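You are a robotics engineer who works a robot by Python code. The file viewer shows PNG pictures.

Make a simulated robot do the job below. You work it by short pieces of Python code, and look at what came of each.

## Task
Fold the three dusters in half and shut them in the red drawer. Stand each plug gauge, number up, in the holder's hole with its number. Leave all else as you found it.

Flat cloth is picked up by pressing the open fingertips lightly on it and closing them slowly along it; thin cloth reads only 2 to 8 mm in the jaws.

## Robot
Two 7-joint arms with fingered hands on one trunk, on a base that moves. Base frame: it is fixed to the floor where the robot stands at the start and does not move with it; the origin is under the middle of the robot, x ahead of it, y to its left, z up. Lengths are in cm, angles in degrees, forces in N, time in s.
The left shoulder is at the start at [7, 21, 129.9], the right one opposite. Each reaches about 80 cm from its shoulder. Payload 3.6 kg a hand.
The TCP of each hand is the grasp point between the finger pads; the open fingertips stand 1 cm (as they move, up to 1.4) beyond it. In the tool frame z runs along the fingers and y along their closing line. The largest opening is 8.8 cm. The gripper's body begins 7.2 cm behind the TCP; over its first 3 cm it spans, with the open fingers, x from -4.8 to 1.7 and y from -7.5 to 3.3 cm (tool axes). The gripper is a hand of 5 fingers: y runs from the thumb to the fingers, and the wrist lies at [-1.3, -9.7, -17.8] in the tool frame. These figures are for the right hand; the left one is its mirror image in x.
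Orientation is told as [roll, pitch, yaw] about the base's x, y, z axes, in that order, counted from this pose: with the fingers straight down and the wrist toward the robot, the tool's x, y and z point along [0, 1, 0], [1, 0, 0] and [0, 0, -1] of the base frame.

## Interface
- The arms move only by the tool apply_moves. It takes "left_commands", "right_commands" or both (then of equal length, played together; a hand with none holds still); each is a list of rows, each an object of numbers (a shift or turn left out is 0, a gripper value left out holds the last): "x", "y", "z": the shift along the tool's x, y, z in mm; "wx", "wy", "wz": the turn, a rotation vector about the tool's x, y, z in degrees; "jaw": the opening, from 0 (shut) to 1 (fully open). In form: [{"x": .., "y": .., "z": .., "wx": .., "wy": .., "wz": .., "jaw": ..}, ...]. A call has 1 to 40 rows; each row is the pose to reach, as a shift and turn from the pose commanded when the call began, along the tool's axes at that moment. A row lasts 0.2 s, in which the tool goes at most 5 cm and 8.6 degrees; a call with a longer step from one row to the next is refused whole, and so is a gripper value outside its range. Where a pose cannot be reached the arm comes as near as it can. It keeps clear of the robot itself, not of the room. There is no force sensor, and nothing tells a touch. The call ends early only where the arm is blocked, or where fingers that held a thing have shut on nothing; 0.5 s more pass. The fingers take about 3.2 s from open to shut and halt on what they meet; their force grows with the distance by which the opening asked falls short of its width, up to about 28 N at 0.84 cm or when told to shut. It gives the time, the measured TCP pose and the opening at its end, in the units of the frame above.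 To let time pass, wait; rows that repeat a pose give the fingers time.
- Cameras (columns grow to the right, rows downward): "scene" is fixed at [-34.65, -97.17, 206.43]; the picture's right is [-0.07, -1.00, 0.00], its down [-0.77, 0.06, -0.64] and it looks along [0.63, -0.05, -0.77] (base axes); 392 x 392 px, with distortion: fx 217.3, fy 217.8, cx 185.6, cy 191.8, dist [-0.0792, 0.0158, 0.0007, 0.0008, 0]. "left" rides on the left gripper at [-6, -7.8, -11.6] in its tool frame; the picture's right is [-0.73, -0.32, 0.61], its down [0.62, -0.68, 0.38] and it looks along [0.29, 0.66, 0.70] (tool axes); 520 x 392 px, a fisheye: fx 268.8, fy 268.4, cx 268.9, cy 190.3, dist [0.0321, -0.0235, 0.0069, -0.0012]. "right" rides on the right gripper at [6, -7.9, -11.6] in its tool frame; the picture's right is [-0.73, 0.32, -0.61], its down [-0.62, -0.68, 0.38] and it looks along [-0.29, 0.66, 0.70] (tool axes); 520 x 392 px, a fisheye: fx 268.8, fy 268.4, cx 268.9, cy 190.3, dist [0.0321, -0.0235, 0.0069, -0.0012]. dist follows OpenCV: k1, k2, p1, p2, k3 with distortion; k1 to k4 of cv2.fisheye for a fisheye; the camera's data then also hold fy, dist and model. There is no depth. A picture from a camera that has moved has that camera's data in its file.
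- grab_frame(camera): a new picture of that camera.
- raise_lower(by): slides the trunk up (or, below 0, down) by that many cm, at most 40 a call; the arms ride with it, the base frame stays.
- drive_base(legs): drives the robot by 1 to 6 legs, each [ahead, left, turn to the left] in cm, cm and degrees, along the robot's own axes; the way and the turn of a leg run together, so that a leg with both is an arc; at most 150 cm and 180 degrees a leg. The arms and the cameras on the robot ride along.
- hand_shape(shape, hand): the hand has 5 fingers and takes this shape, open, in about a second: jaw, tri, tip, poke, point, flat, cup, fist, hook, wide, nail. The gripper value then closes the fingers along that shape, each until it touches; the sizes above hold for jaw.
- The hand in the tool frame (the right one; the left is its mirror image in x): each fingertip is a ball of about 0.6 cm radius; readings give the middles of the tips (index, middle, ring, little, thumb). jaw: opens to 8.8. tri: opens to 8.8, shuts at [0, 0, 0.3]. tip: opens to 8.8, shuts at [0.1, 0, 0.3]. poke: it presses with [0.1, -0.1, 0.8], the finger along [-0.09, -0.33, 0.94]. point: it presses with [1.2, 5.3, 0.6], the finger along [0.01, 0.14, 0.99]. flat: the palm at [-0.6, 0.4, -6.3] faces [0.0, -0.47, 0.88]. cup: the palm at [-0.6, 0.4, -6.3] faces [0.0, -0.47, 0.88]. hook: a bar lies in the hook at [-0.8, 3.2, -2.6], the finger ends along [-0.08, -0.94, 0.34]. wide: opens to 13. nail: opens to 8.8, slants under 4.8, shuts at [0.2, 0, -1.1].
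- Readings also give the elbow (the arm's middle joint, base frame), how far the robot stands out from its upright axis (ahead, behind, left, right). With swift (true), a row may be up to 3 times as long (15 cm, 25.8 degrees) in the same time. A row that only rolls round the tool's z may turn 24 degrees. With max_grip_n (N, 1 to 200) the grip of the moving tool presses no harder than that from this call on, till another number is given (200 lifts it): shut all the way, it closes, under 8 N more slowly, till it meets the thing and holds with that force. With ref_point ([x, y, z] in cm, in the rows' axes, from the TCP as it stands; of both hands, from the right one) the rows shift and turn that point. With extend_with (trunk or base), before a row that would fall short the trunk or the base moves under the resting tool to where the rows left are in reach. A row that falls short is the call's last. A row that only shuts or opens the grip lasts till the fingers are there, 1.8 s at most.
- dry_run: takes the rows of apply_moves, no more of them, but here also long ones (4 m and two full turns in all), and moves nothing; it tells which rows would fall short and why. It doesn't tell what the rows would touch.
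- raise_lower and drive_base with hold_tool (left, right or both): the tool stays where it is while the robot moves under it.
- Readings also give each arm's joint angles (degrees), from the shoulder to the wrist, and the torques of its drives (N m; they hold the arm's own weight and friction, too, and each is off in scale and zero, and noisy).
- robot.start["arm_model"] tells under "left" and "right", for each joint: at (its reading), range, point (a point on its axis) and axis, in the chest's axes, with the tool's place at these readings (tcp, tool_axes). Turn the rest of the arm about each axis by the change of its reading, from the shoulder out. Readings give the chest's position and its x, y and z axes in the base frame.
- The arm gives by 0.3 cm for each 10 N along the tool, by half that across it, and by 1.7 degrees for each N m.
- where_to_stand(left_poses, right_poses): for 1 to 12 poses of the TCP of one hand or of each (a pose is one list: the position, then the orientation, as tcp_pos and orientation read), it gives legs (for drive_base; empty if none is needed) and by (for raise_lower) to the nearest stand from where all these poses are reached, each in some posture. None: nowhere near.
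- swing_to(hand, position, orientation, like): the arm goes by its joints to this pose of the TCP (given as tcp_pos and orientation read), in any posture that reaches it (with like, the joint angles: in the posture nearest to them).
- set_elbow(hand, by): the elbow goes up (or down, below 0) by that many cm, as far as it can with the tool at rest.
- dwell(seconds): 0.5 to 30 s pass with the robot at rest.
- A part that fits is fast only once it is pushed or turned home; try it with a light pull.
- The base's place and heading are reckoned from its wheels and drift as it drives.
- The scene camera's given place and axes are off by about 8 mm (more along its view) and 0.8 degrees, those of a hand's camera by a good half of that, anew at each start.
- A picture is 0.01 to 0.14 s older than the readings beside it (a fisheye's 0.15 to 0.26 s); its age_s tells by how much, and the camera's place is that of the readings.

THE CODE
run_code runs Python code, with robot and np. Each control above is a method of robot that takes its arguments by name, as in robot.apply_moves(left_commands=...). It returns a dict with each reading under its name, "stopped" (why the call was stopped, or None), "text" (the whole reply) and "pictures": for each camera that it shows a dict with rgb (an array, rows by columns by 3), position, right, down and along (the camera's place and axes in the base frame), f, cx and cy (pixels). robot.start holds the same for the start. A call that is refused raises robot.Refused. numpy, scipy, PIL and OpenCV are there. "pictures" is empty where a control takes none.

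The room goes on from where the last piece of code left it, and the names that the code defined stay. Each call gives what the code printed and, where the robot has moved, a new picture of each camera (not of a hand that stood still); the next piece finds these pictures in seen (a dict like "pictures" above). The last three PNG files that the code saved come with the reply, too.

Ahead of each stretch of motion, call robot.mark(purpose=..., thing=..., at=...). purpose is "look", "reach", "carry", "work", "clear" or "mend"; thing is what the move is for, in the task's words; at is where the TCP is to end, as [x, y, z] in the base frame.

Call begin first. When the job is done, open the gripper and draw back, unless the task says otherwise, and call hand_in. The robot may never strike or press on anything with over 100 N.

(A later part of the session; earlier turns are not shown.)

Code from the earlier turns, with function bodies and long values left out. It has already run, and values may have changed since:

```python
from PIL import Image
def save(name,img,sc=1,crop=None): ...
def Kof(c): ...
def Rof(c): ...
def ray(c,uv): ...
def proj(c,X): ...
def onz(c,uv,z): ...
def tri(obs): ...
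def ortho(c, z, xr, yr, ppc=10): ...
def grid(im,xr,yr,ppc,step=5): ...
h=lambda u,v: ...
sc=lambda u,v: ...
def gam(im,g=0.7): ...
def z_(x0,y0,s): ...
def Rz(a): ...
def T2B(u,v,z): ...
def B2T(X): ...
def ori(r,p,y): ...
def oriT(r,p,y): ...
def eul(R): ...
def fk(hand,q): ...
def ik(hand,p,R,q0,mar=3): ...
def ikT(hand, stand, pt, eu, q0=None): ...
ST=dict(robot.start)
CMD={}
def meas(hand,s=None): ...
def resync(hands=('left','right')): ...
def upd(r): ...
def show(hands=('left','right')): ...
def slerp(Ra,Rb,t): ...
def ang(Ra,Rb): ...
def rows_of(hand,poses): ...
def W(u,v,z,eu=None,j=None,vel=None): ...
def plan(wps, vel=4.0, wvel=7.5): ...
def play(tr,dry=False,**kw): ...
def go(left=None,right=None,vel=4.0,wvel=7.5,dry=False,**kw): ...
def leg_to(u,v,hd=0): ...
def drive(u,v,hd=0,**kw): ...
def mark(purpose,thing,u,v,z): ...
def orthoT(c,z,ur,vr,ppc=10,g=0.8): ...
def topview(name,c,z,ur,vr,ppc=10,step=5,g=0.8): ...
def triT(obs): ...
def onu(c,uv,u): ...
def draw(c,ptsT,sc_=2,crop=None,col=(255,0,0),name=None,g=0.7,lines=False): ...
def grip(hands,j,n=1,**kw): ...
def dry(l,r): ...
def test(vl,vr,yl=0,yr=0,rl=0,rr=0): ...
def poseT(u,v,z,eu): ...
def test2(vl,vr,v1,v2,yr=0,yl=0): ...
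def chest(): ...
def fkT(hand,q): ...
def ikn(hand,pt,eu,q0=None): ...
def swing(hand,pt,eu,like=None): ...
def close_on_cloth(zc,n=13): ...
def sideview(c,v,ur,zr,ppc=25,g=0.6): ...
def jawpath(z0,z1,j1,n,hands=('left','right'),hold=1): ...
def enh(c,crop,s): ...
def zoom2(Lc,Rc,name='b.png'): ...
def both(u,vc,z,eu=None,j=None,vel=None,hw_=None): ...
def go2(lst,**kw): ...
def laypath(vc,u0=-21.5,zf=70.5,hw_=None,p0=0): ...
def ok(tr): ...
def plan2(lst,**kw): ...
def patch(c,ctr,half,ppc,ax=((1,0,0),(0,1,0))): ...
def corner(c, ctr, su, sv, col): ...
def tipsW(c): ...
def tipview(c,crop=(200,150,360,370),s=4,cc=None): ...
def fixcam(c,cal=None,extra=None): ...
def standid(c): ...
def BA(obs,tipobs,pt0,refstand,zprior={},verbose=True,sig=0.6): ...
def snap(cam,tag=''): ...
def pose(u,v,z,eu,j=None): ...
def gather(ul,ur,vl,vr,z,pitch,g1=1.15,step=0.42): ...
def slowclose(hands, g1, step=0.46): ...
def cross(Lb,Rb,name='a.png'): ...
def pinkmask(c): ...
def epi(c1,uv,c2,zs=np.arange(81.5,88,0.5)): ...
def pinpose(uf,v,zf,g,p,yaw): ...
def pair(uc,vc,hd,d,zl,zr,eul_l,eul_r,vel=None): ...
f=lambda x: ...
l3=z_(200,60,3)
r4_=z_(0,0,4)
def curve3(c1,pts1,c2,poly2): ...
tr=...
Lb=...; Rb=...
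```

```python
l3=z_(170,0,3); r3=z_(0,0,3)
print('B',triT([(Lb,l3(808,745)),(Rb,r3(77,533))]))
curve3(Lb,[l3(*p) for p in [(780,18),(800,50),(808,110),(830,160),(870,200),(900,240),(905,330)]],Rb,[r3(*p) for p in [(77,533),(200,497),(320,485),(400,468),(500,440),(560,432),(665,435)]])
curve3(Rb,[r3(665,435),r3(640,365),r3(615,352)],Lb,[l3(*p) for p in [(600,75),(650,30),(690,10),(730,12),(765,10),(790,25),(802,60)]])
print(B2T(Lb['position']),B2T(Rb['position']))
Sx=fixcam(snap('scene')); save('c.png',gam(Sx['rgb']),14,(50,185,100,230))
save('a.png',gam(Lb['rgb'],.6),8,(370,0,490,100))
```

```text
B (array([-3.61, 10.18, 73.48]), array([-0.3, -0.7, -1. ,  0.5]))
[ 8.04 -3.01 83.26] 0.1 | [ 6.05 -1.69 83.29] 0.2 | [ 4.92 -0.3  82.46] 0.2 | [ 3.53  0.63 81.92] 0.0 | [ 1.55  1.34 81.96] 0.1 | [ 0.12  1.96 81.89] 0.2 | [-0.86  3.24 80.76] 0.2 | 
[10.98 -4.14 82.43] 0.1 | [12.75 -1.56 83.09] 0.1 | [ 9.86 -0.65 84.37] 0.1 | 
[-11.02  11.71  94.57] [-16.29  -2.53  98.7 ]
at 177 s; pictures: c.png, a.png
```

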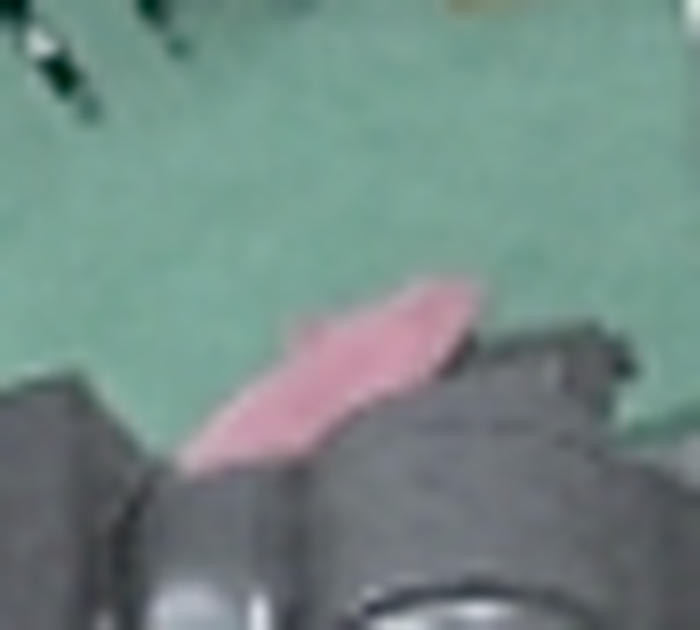

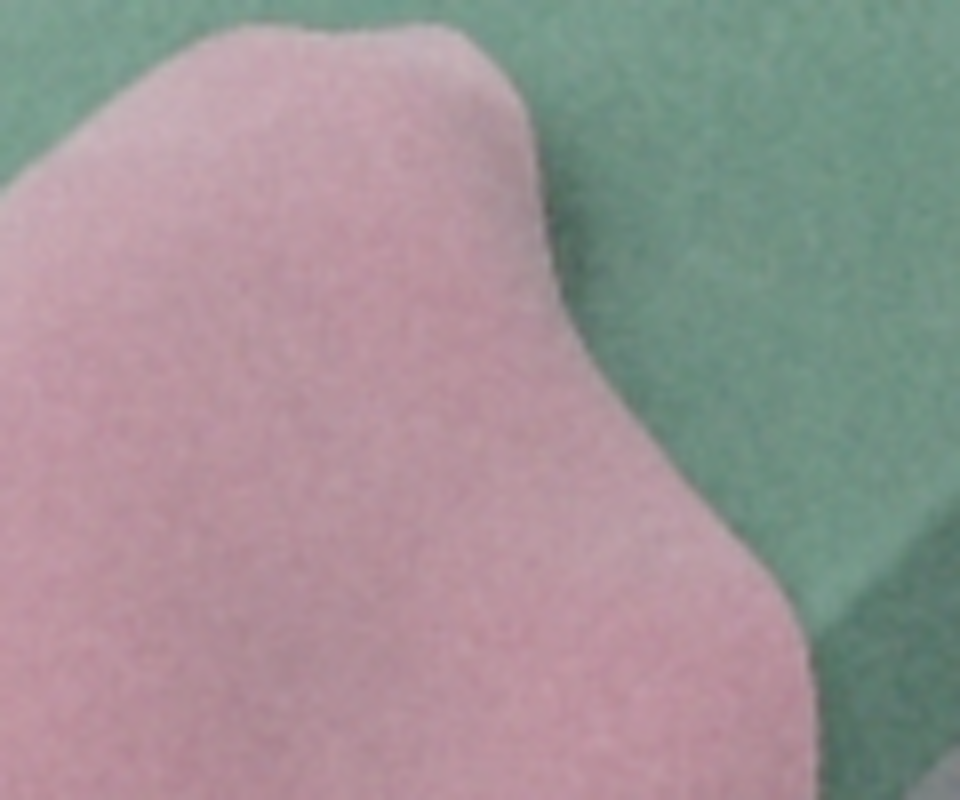

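```python
def pinW(uf,vf,zf,g,p,yaw,vel=None):
    X,R,j=pinpose(uf,vf,zf,g,p,yaw); return dict(p=X,R=R,j=j,vel=vel)
tr=plan({'right':[W(3,-6,90,(0,-6,35),0.41),pinW(9.8,-0.6,86.5,3.6,-3,60,3),pinW(9.8,-0.6,83.8,3.6,-3,60,1.2),pinW(9.8,-0.6,82.75,3.6,-3,60,0.5)]})
if ok(tr):
    mark('mend','pink duster',8.6,-2.7,83)
    play(tr); show(); print(ST['right_fingertips'])
    Rb=snap('right'); Lb=snap('left'); save('a.png',gam(Rb['rgb'],.6),4,(130,120,360,350)); print(B2T(tipsW(Rb))); save('b.png',gam(Lb['rgb'],.6),6,(350,0,520,120))
```

```text
14 every row is in reach
left T [-1.85 17.89 84.47] eul [ 0.1 -8.   0.1] err [-0.05 -0.11 -0.03] gap 0.67 q [68.9, 38.3, -124.1, 108.7, 1.2, -65.0, 115.9] tq [11.51, 0.42, 4.8, 1.29, -0.29, -0.21, -0.04]
right T [ 8.59 -2.57 83.16] eul [ 0.  -3.  59.8] err [0.   0.12 0.24] gap 3.46 q [39.8, 20.5, -55.7, 63.6, 68.5, -44.6, -39.4] tq [10.48, 0.71, 2.79, 2.13, -0.01, 0.09, -0.04]
base T [-47.99   4.02] -0.3 chest z 129.9 t 180.1
[[0.54, 2.37, 0.42], [-1.0, 2.39, 0.38], [-2.32, 2.47, 0.07], [-3.47, 2.58, -1.01], [0.0, -2.42, 0.28]]
[[ 9.33 -0.23 82.86]
 [10.67 -0.99 82.91]
 [11.84 -1.6  83.22]
 [12.86 -2.13 84.3 ]
 [ 7.39 -4.64 82.75]]
at 180 s; pictures: scene, right, a.png, b.png
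```

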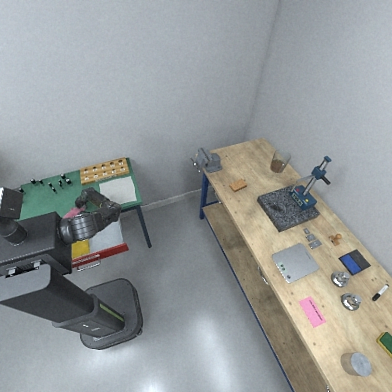

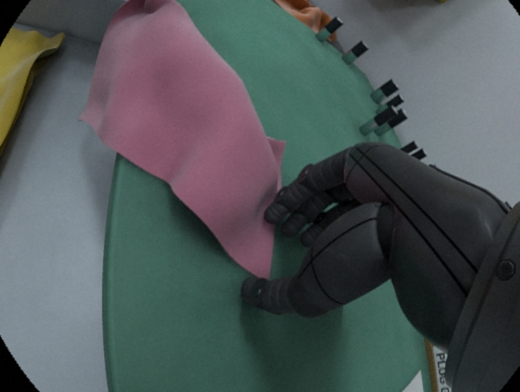

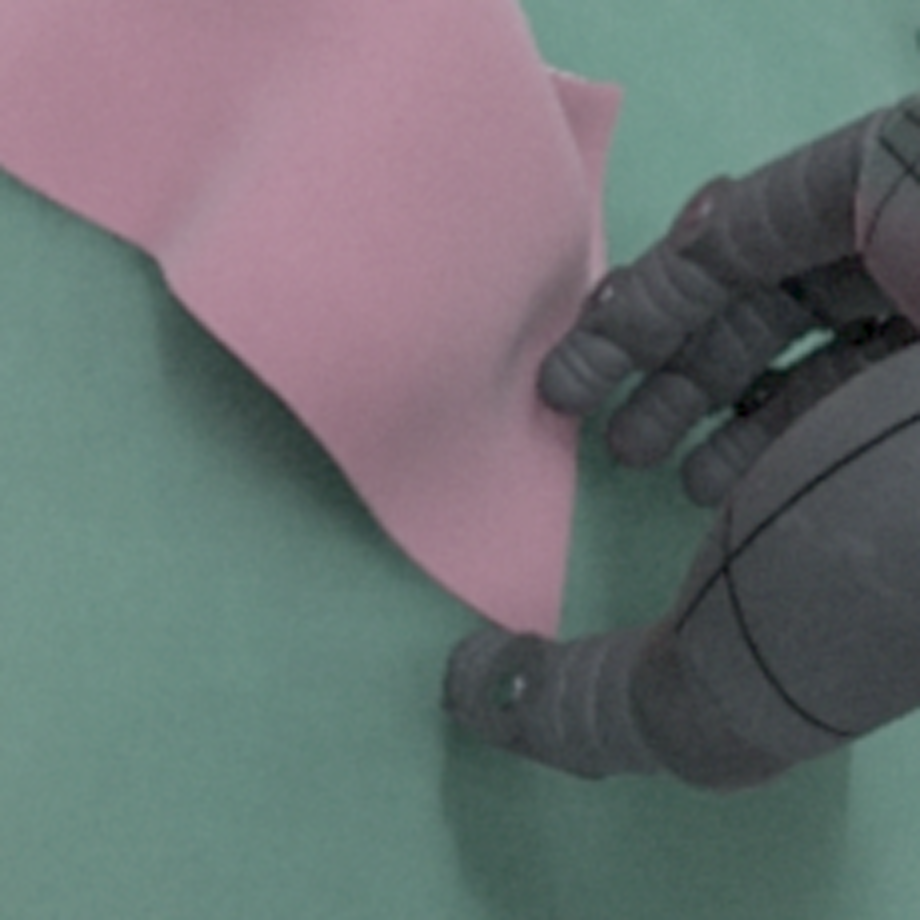

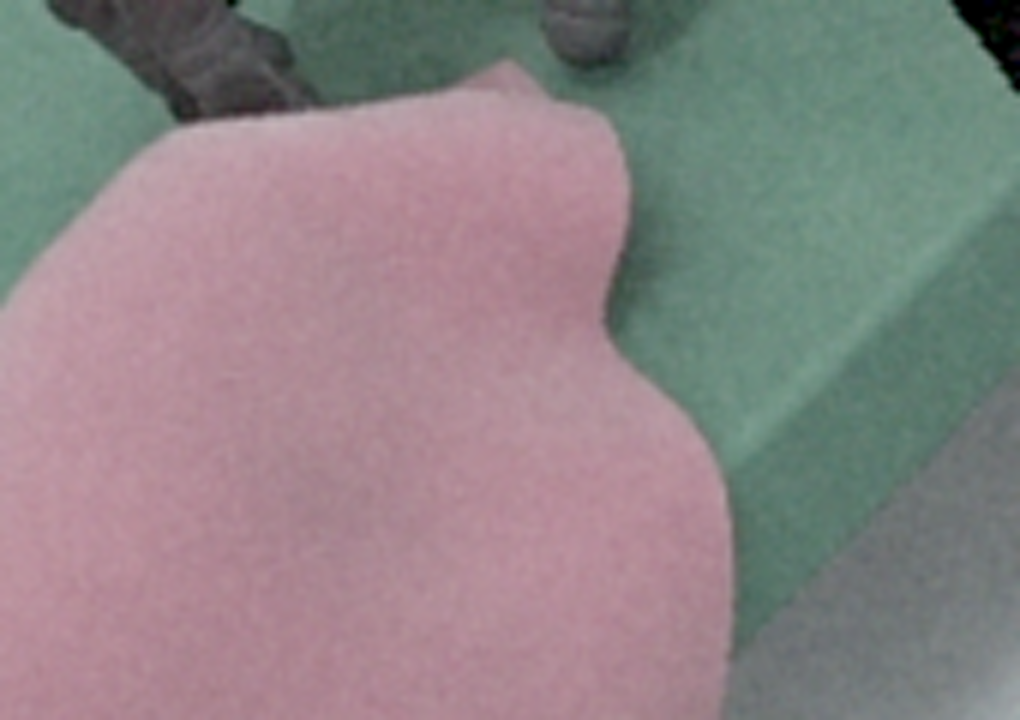

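```python
r4_=z_(130,120,4); l6=z_(350,0,6)
poly=[l6(*p) for p in [(510,60),(555,100),(605,112),(628,160),(630,220),(605,300),(610,345),(680,410),(722,470),(733,560)]]
curve3(Rb,[r4_(*p) for p in [(500,622),(440,585),(390,535),(340,465),(280,395),(220,340),(165,275),(100,222)]],Lb,poly)
print('D',B2T(onz(Lb,[l6(510,60)],82.1)),'far',B2T(onz(Rb,[r4_(560,600),r4_(575,470),r4_(605,280),r4_(622,88)],82.2)))
```

```text
[ 8.26 -3.79 82.  ] 0.2 | [ 7.22 -3.32 82.11] 0.1 | [ 6.22 -2.79 82.52] 0.3 | [ 5.19 -2.14 83.12] 0.3 | [ 4.17 -1.54 83.56] 0.2 | [ 3.42 -0.95 83.51] 0.1 | [ 2.98  0.23 82.65] 0.1 | [ 2.21  1.13 82.06] 0.3 | 
D [[ 8.89 -4.05 82.1 ]] far [[ 9.25 -3.48 82.2 ]
 [ 9.88 -1.37 82.2 ]
 [11.19  2.33 82.2 ]
 [12.59  7.25 82.2 ]]
at 180 s; pictures: none, as the robot has not moved
```

```python
F=(7.0,0.4)
tr=plan({'right':[pinW(9.5,-0.5,85.2,3.8,-3,60,1.5),pinW(*F,85.4,3.8,-3,60,1.5),pinW(*F,83.6,3.8,-3,60,1.2),pinW(*F,82.65,3.8,-3,60,0.5)]})
if ok(tr):
    play(tr); show(['right']); print(ST['right_fingertips'])
    Rb=snap('right'); Lb=snap('left'); save('a.png',gam(Rb['rgb'],.6),4,(130,120,360,350)); print(B2T(tipsW(Rb))); save('b.png',gam(Lb['rgb'],.6),6,(350,0,520,120))
```

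```text
8 every row is in reach
right T [ 5.63 -1.66 83.17] eul [ 0.1 -3.1 59.8] err [-0.11  0.12  0.35] gap 3.58 q [37.1, 24.0, -58.4, 72.7, 63.8, -43.2, -31.1] tq [8.43, 1.33, 1.84, 1.43, -0.1, -0.16, -0.08]
base T [-47.99   4.02] -0.3 chest z 129.96 t 185.5
[[0.54, 2.37, 0.42], [-1.0, 2.39, 0.38], [-2.32, 2.47, 0.07], [-3.46, 2.67, -0.98], [0.02, -2.59, 0.32]]
[[ 6.37  0.68 82.88]
 [ 7.71 -0.08 82.92]
 [ 8.88 -0.69 83.23]
 [ 9.94 -1.14 84.29]
 [ 4.32 -3.87 82.71]]
at 186 s; pictures: scene, right, a.png, b.png
```

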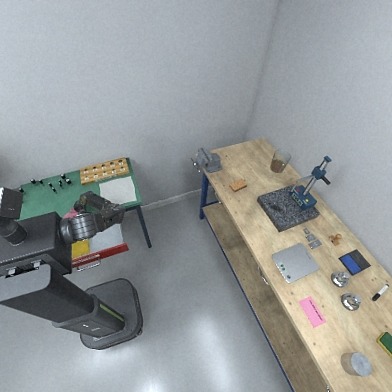

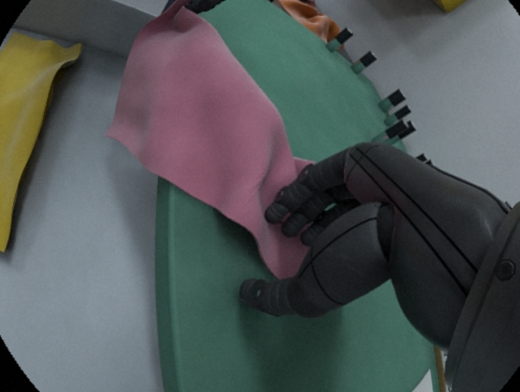

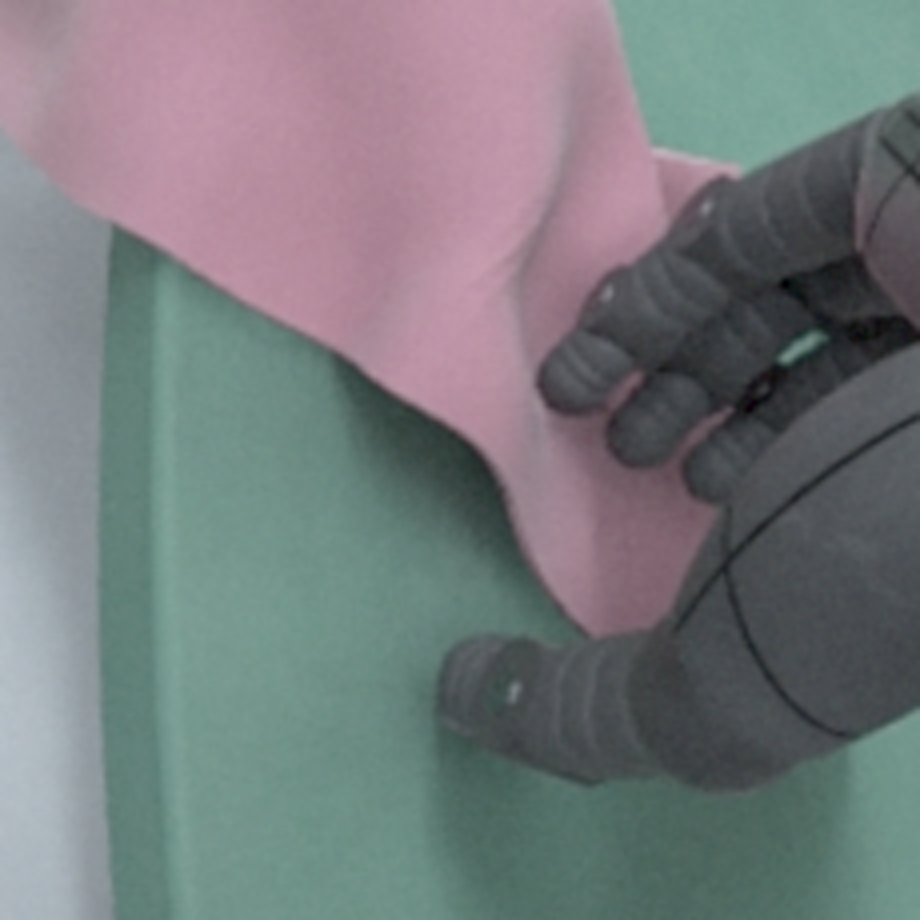

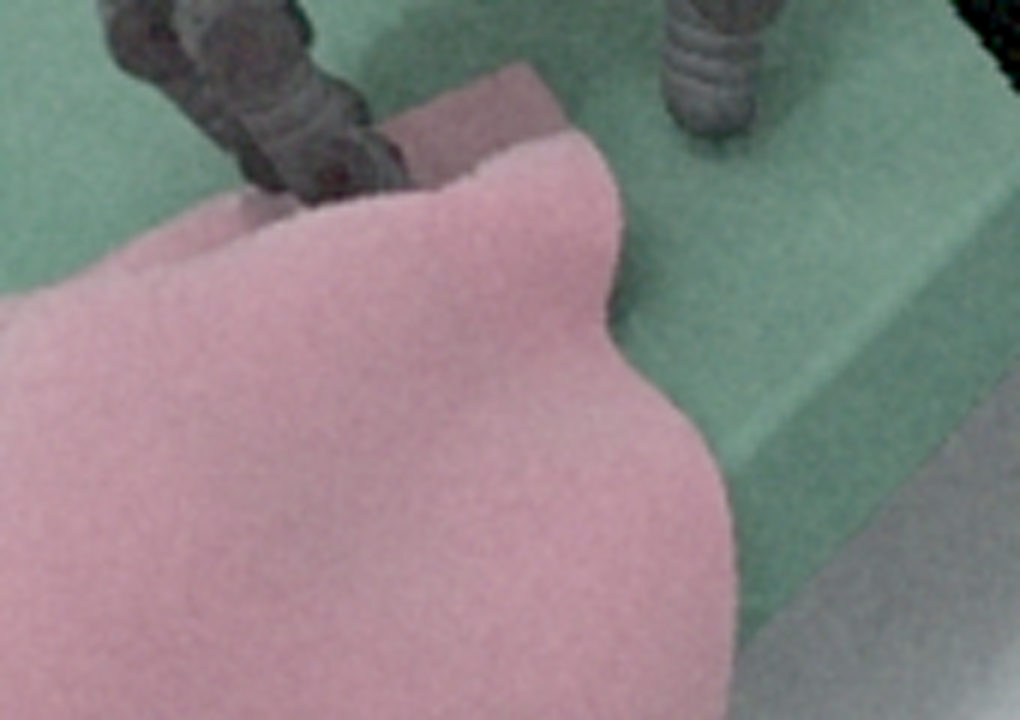

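```python
rows=[]
for g in (3.3,2.85,2.4,1.95,1.5,1.1): rows+=[pinpose(*F,82.62,g,-3,60)]*2
try: play({'right':rows})
except RuntimeError: pass
show(['right']); print(ST['right_fingertips'])
Rb=snap('right'); Lb=snap('left'); save('a.png',gam(Rb['rgb'],.6),5,(180,140,360,330)); save('b.png',gam(Lb['rgb'],.6),6,(350,0,520,120))
```

```text
right T [ 6.43 -0.57 83.12] eul [ 0.  -3.2 59.8] err [0.02 0.04 0.26] gap 0.99 q [38.2, 21.6, -58.6, 70.0, 63.6, -43.1, -31.5] tq [9.16, 0.73, 2.22, 2.26, 0.08, -0.08, -0.02]
base T [-47.99   4.02] -0.3 chest z 129.94 t 189.8
[[0.53, 0.91, 0.3], [-0.99, 0.87, 0.18], [-2.32, 0.63, 0.0], [-3.45, 0.85, -0.99], [0.03, -0.59, 0.12]]
at 190 s; pictures: scene, right, a.png, b.png
```

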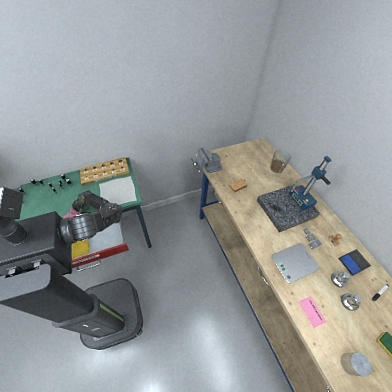

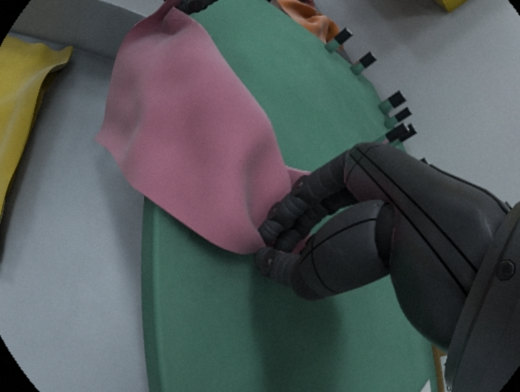

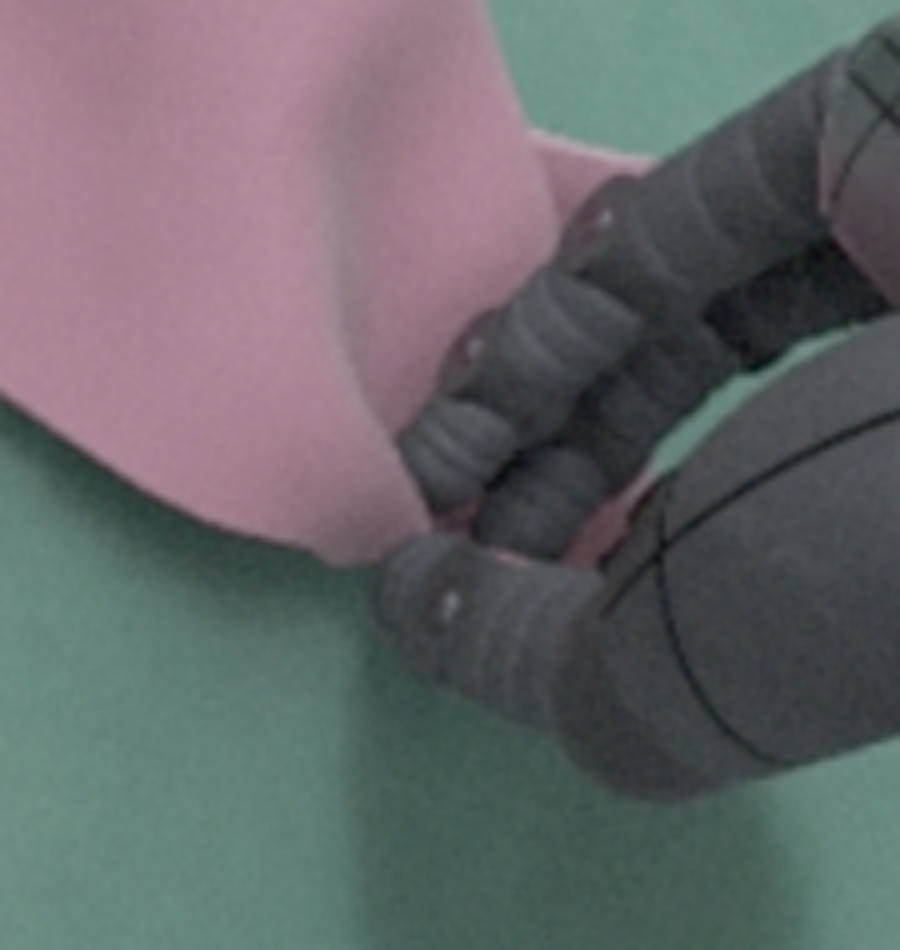

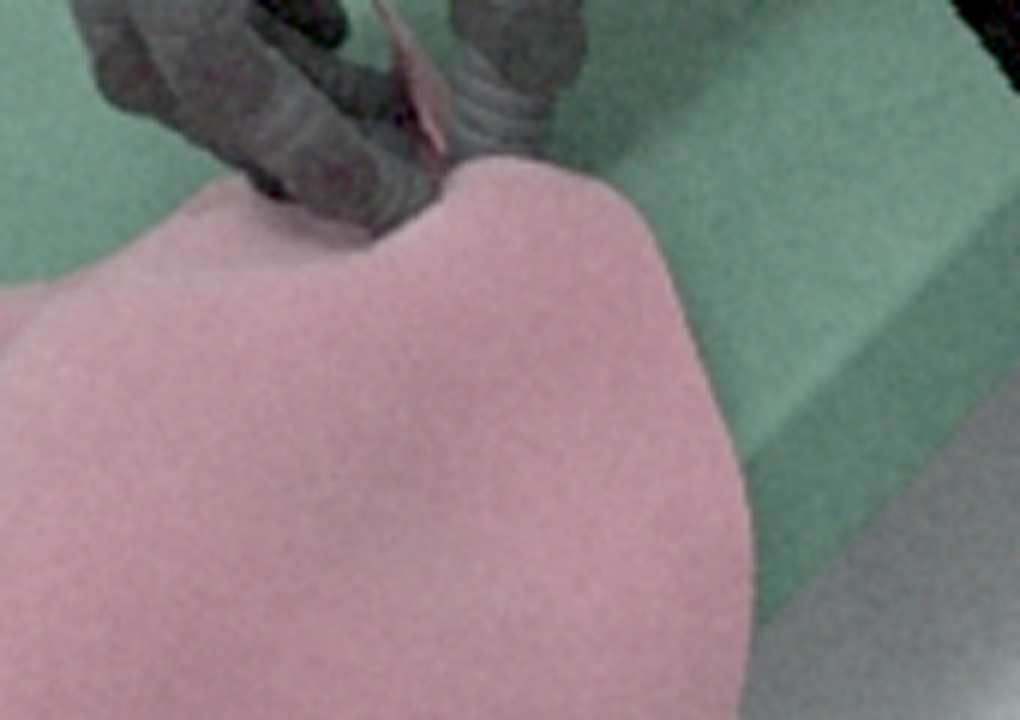

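```python
d=np.array([0.5,0.866]); F2=np.array(F)+1.7*d
rows=[pinpose(*F,83.2,1.1,-3,60)]
for t in (0.33,0.66,1,1): rows.append(pinpose(*(np.array(F)+1.7*t*d),83.35,1.1+1.7*t,-8,60))
rows+=[pinpose(*F2,82.95,2.8,-5,60),pinpose(*F2,82.65,2.8,-3,60)]
for g in (2.35,1.9,1.5,1.1): rows+=[pinpose(*F2,82.65,g,-3,60)]*2
try: play({'right':rows})
except RuntimeError: pass
show(['right']); print(ST['right_fingertips'])
Rb=snap('right'); Lb=snap('left'); save('a.png',gam(Rb['rgb'],.6),5,(180,140,360,330)); save('b.png',gam(Lb['rgb'],.6),6,(350,0,520,120))
```

```text
right T [ 7.24  0.98 83.12] eul [-0.1 -3.2 59.9] err [-0.03  0.12  0.23] gap 0.83 q [39.5, 18.5, -58.8, 66.4, 63.3, -42.9, -32.0] tq [10.23, 0.93, 2.91, 1.86, -0.15, 0.1, -0.09]
base T [-47.99   4.02] -0.3 chest z 129.94 t 196.7
[[0.53, 0.91, 0.3], [-0.95, 1.06, 0.24], [-2.32, 0.63, 0.0], [-3.45, 0.85, -0.99], [-0.01, -0.55, 0.04]]
at 197 s; pictures: scene, right, a.png, b.png
```

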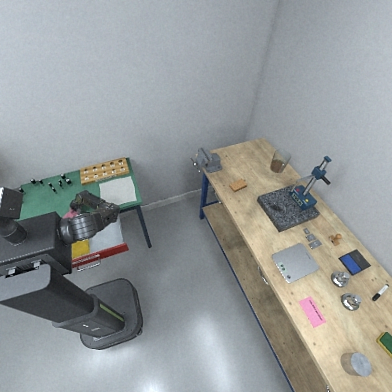

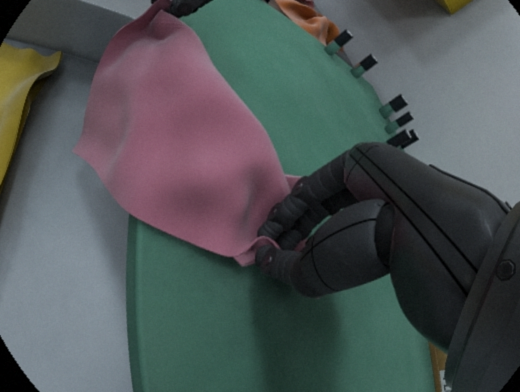

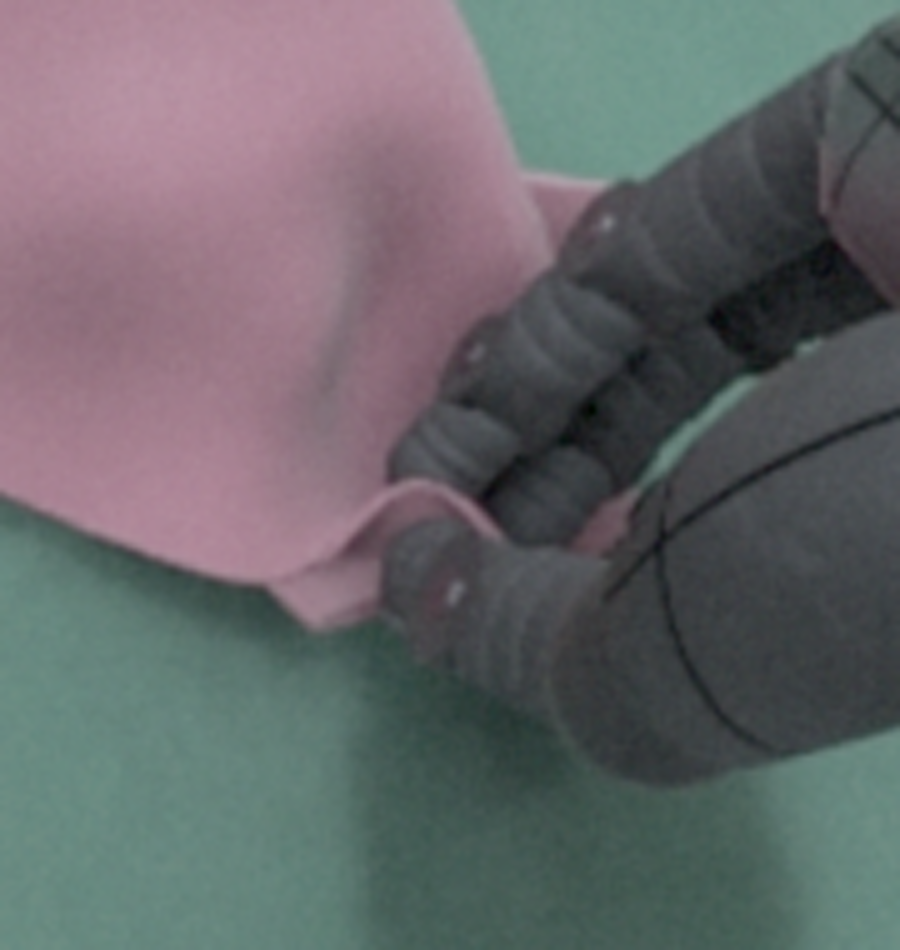

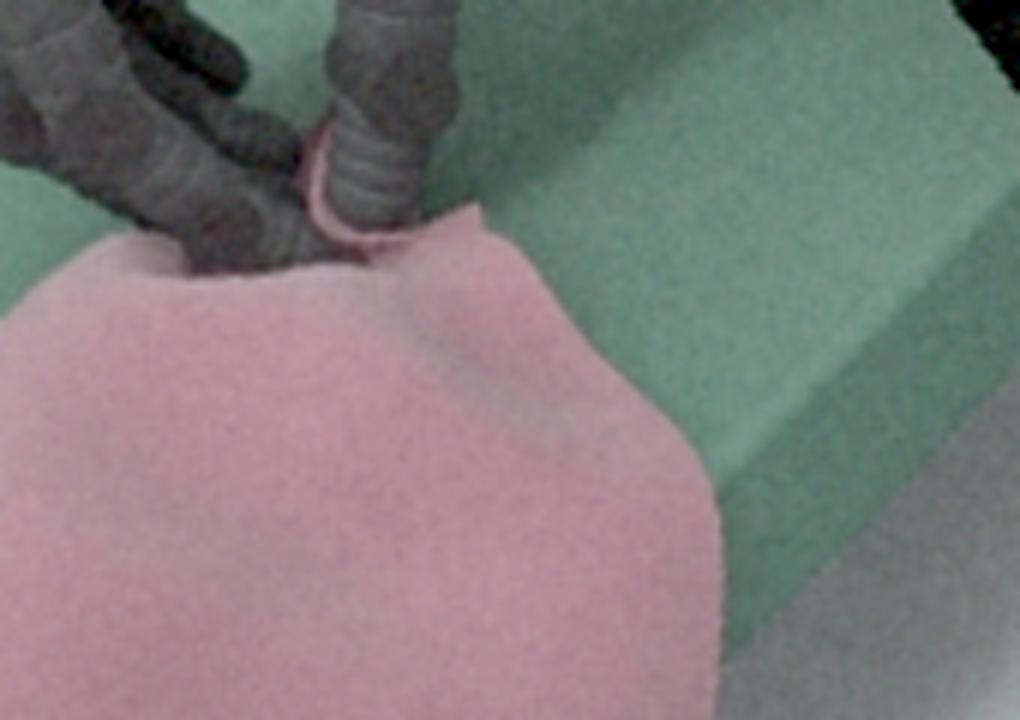

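```python
try:
    X=B2T(CMD['right'][0])
    play({'right':[pose(X[0]+.05,X[1]+.1,83.1,(0,-3,60),0.7/8.8),pose(X[0]+.1,X[1]+.2,83.25,(0,-3,60),0.15/8.8),pose(X[0]+.1,X[1]+.2,83.3,(0,-3,60),0.15/8.8)]},max_grip_n=12)
    print(ST['right_fingertips'],ST['right_finger_gap'])
    tr=plan({'right':[W(8.3,0.3,84.8,(0,-3,55),vel=1),W(13,-3.5,85,(0,-3,35),vel=1.1)],'left':[W(-0.5,18,85.3,(0,-6,0)),W(6.3,18,84.6,(0,-3,0))]})
    if ok(tr): play(tr)
except RuntimeError: pass
show(); print(ST['left_fingertips'],ST['right_fingertips'])
Lb=snap('left'); Rb=snap('right'); save('b.png',gam(Lb['rgb'],.6),3,(170,0,520,392)); save('a.png',gam(Rb['rgb'],.6),3,(0,0,340,340))
a=topview(None,Lb,82.2,(-8,24),(-8,26),15); b=topview(None,Rb,82.2,(-8,24),(-8,26),15)
Image.fromarray(np.hstack([a,b])).save('c.png')
```

```text
[[0.52, 0.35, 0.43], [-0.88, 0.51, 0.51], [-2.35, -0.16, -0.08], [-3.48, -0.06, -0.98], [0.01, -0.6, 0.38]] 0.0
9 every row is in reach
left T [ 6.32 17.87 84.56] eul [ 0.  -3.2  0.1] err [ 0.02 -0.13 -0.04] gap 0.67 q [73.8, 32.8, -121.7, 92.1, 17.8, -50.0, 105.6] tq [14.4, 0.08, 5.34, 0.65, -0.21, -0.26, -0.03]
right T [12.93 -3.49 85.02] eul [ 0.2 -3.1 35. ] err [-0.07  0.01  0.02] gap 0.0 q [40.1, 18.4, -52.8, 65.4, 43.0, -42.7, -2.1] tq [12.39, 1.4, 4.02, 3.7, 0.03, 0.54, -0.01]
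base T [-47.99   4.02] -0.3 chest z 129.85 t 203.2
[[-0.49, 0.92, 0.22], [0.89, 0.79, 0.21], [2.27, 0.54, 0.03], [3.61, 0.71, -1.03], [0.09, -0.24, 0.04]] [[0.96, 0.06, 0.29], [-1.07, 0.45, 0.65], [-2.35, -0.16, -0.08], [-3.48, -0.06, -0.98], [0.07, -0.61, 0.4]]
at 203 s; pictures: scene, right, left, b.png, a.png, c.png
```

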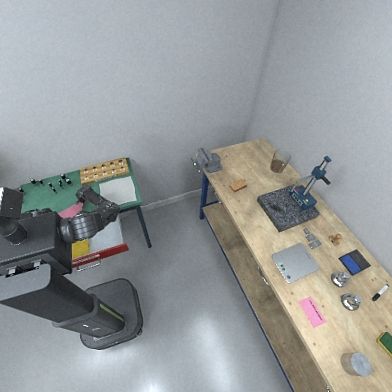

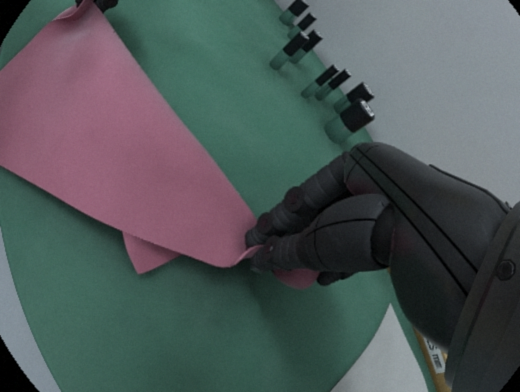

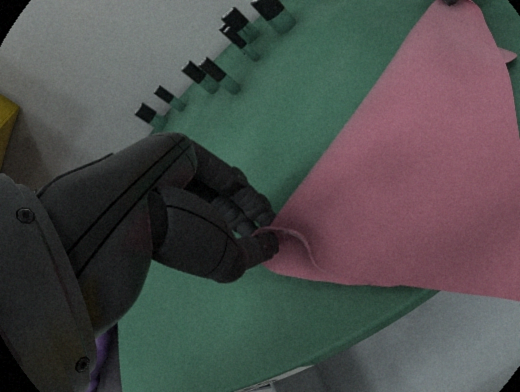

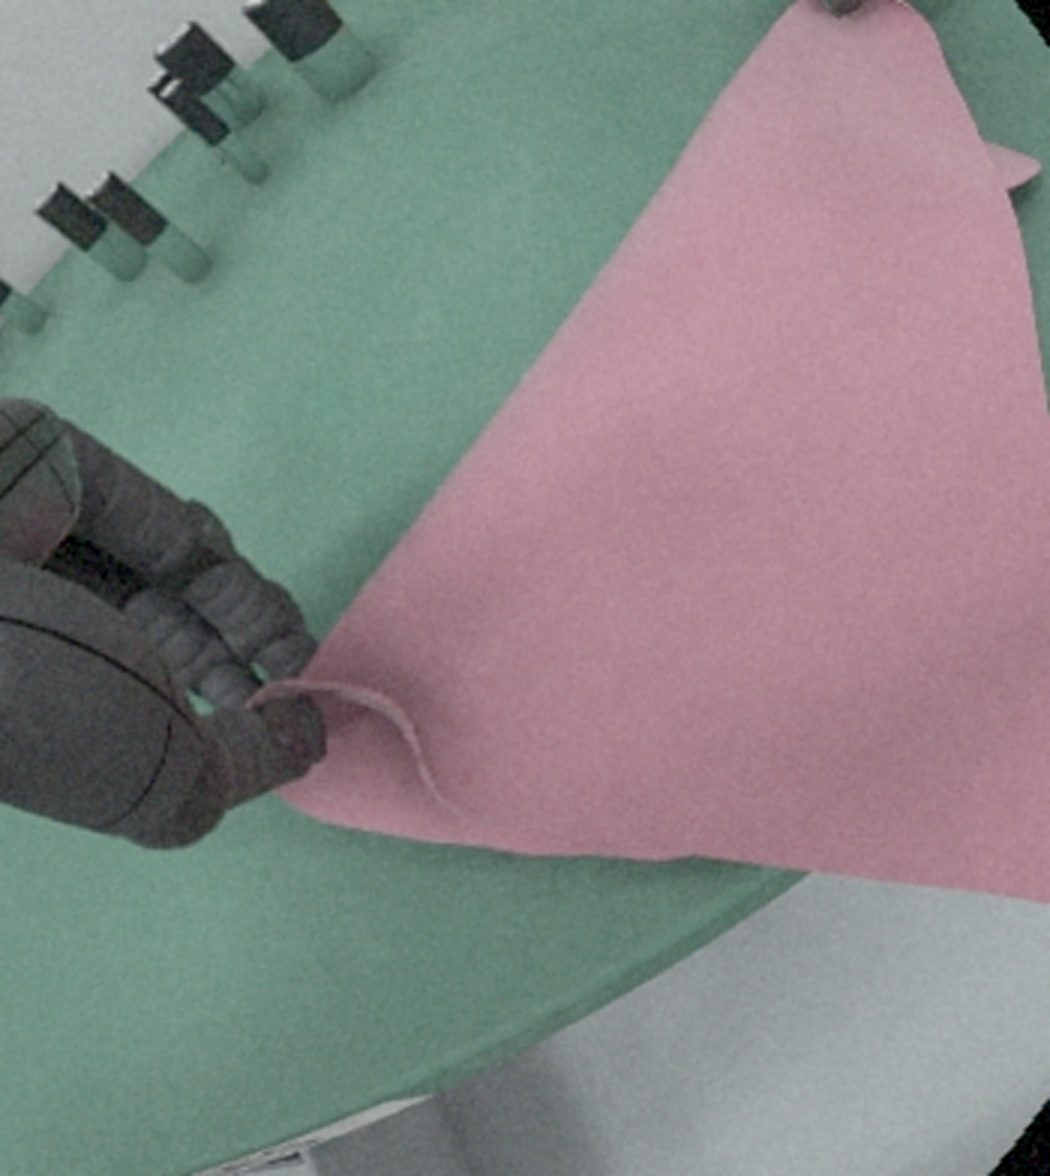

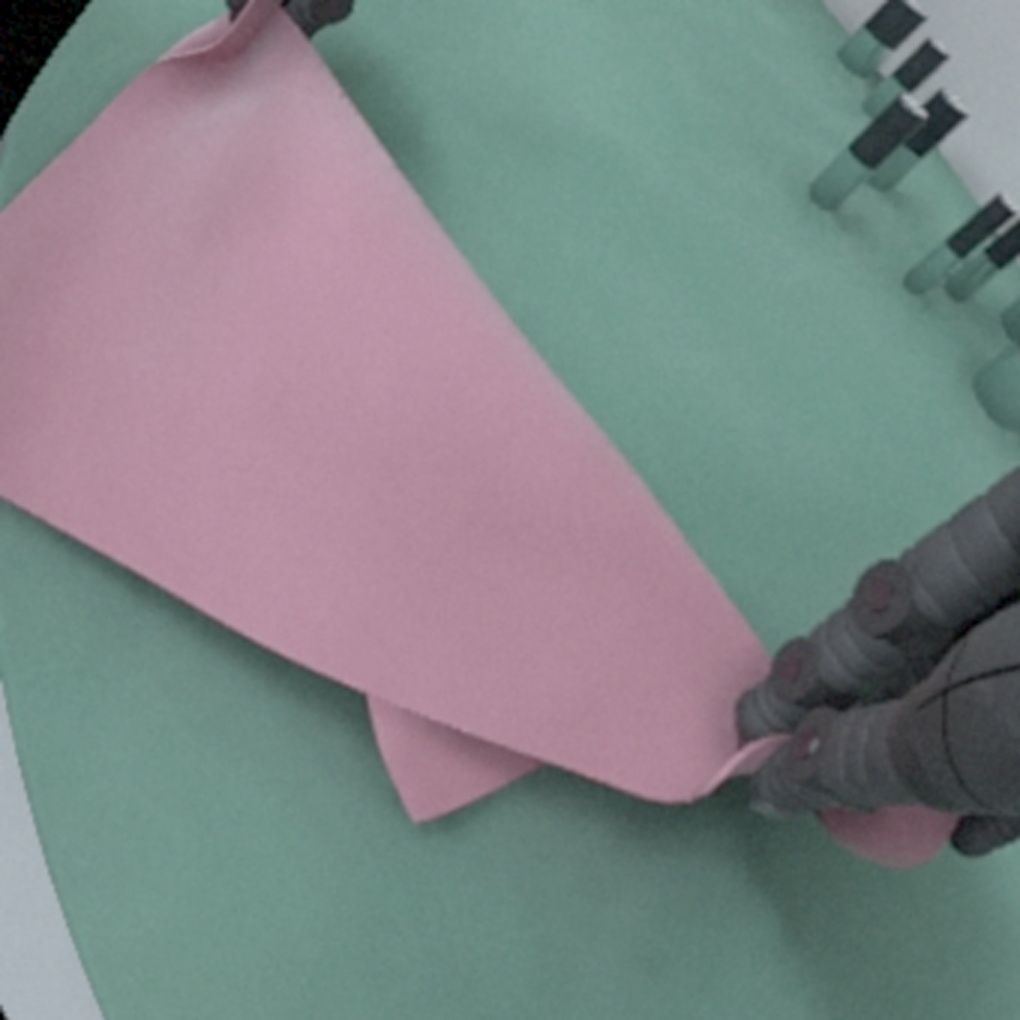

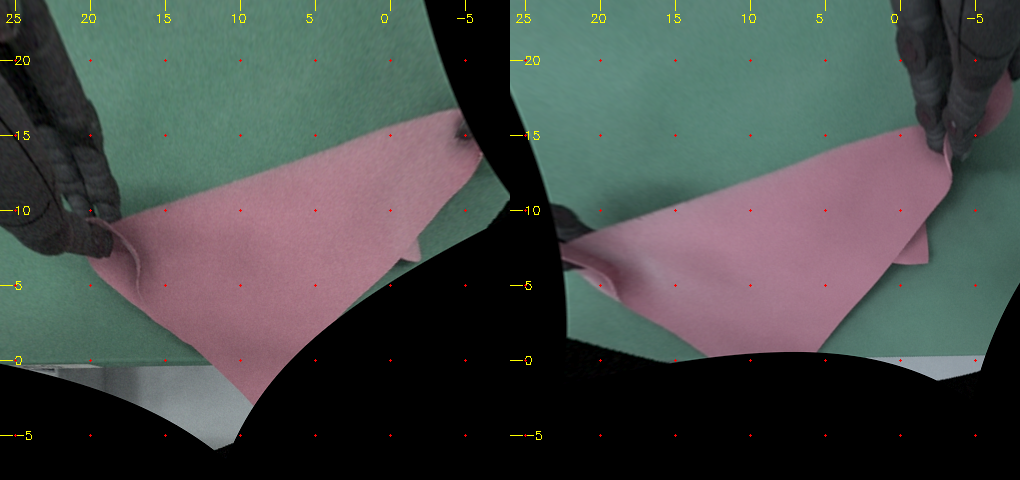

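```python
mark('mend','pink duster',-3,9,87.5)
play({'left':[pose(6.3,18,84.6,(0,-3,0),0.33)]},max_grip_n=200)
go([W(5.3,19,88,(0,-5,0),0.4,vel=1.5),W(1,15,89.5,(0,-10,0),0.45,vel=2.5)])
upd(robot.set_elbow(hand='left',by=-22)); show(['left']); print(B2T(ST['left_elbow']))
tr=plan({'left':[W(-3,10,87.5,(0,-25,0))]})
if ok(tr):
    play(tr); show(); print(ST['right_fingertips'])
    Lb=snap('left'); Rb=snap('right'); save('b.png',gam(Lb['rgb'],.6),3,(170,0,520,392))
    a=topview(None,Lb,82.0,(-8,24),(-8,26),15); b=topview(None,Rb,82.0,(-8,24),(-8,26),15)
    Image.fromarray(np.hstack([a,b])).save('c.png')
```

```text
left T [ 0.92 14.88 89.4 ] eul [-0.1 -9.9  0. ] err [-0.08 -0.12 -0.1 ] gap 3.94 q [2.5, 14.8, -28.1, 111.4, -10.9, -66.3, 35.0] tq [6.7, -0.44, 2.32, 5.04, -0.24, 0.57, -0.03]
base T [-47.99   4.02] -0.3 chest z 129.87 t 208.3
[-36.45  31.29 100.  ]
3 every row is in reach
left T [-3.05  9.84 87.43] eul [ -0.2 -25.1  -0.1] err [-0.05 -0.16 -0.07] gap 3.94 q [-7.7, 12.8, -37.6, 109.5, -41.6, -50.9, 55.5] tq [3.81, -1.6, 1.06, 4.82, -0.38, 0.35, -0.05]
right T [12.92 -3.54 85.01] eul [ 0.2 -3.1 35. ] err [-0.08 -0.04  0.01] gap 0.0 q [40.2, 18.2, -52.9, 64.9, 43.2, -42.5, -2.4] tq [12.8, 1.07, 3.82, 3.93, -0.06, 0.53, 0.06]
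base T [-47.99   4.02] -0.3 chest z 129.88 t 209.6
[[0.96, 0.06, 0.29], [-1.07, 0.45, 0.65], [-2.35, -0.16, -0.08], [-3.48, -0.06, -0.98], [0.07, -0.61, 0.4]]
at 210 s; pictures: scene, left, b.png, c.png
```

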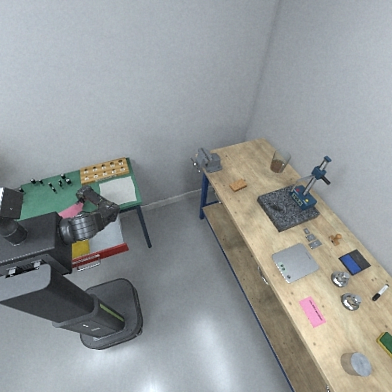

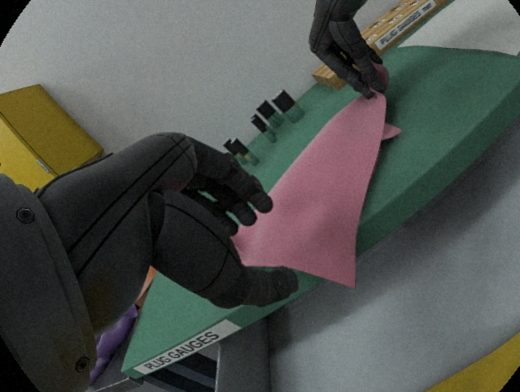

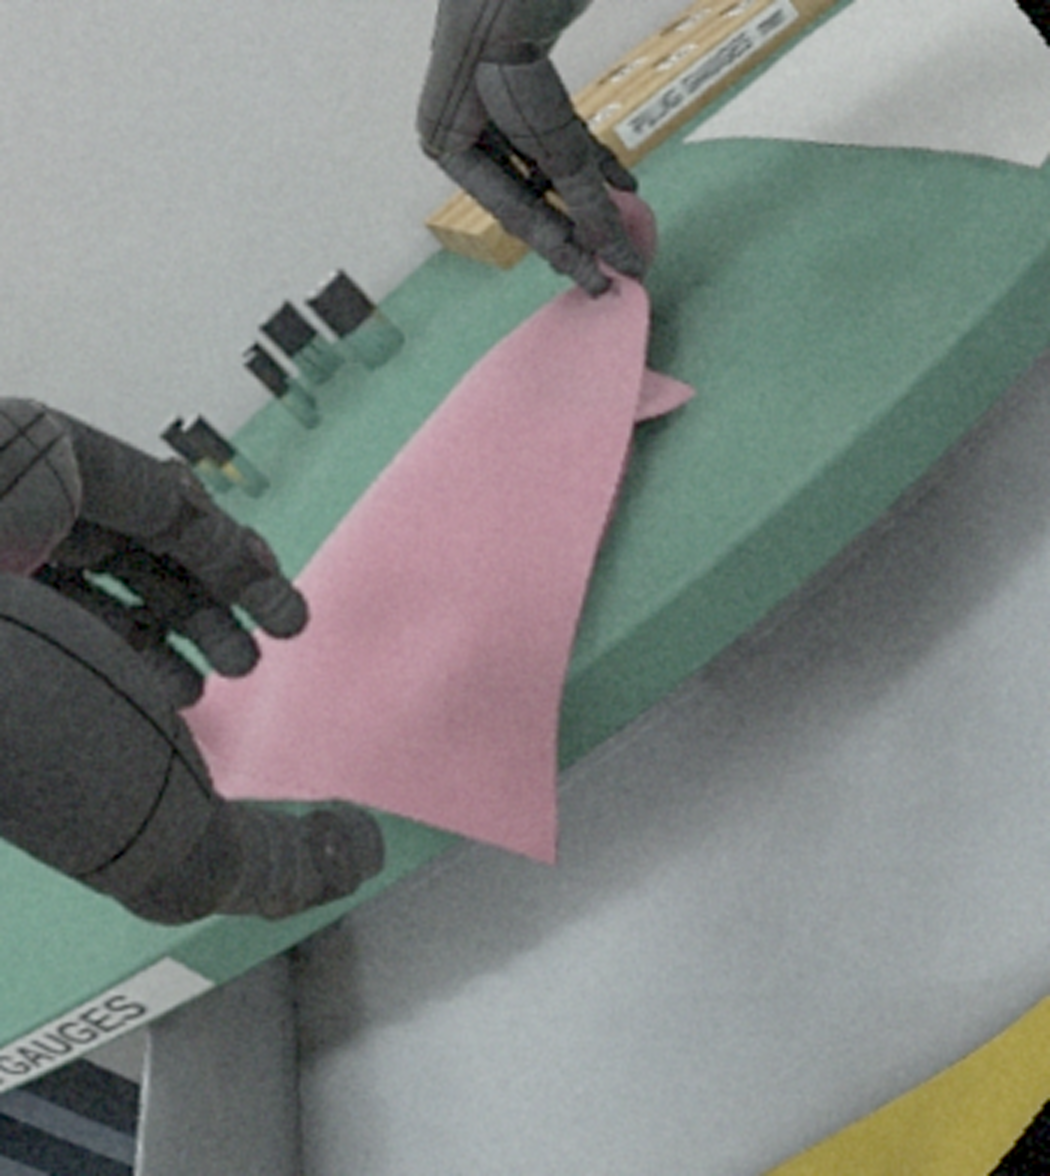

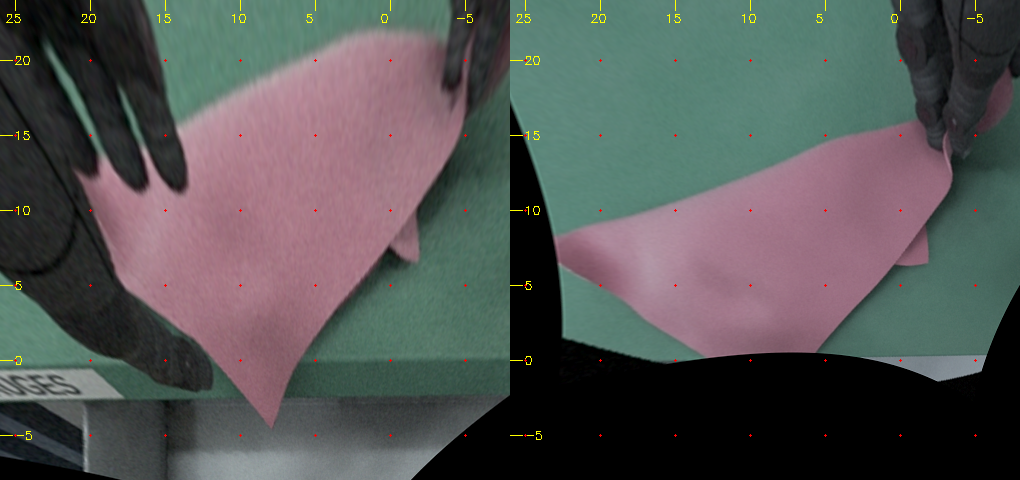

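```python
vb=8.6
tr=plan({'left':[pinW(0.0,vb,85.3,5.4,-42,0,2.0),pinW(0.1,vb,83.3,5.4,-43,0,1.2),pinW(0.9,vb,82.85,5.4,-43,0,0.6)]})
if ok(tr):
    play(tr); show(['left']); Lb=snap('left'); print(B2T(tipsW(Lb))); save('b.png',gam(Lb['rgb'],.6),5,(190,130,390,350))
```

```text
7 every row is in reach
left T [-1.75  8.47 80.77] eul [ -0.1 -42.9  -0.1] err [-0.03 -0.13 -0.05] gap 5.28 q [-2.8, 11.3, -46.5, 81.2, -88.7, -45.0, 106.9] tq [4.46, -0.92, 1.61, 4.17, -0.29, -0.23, 0.02]
base T [-47.99   4.02] -0.3 chest z 129.97 t 212.2
[[ 0.92  7.97 82.86]
 [ 0.86  9.3  82.8 ]
 [ 0.61 10.82 83.01]
 [ 0.18 12.05 83.91]
 [-4.05  8.44 78.41]]
at 212 s; pictures: scene, left, b.png
```

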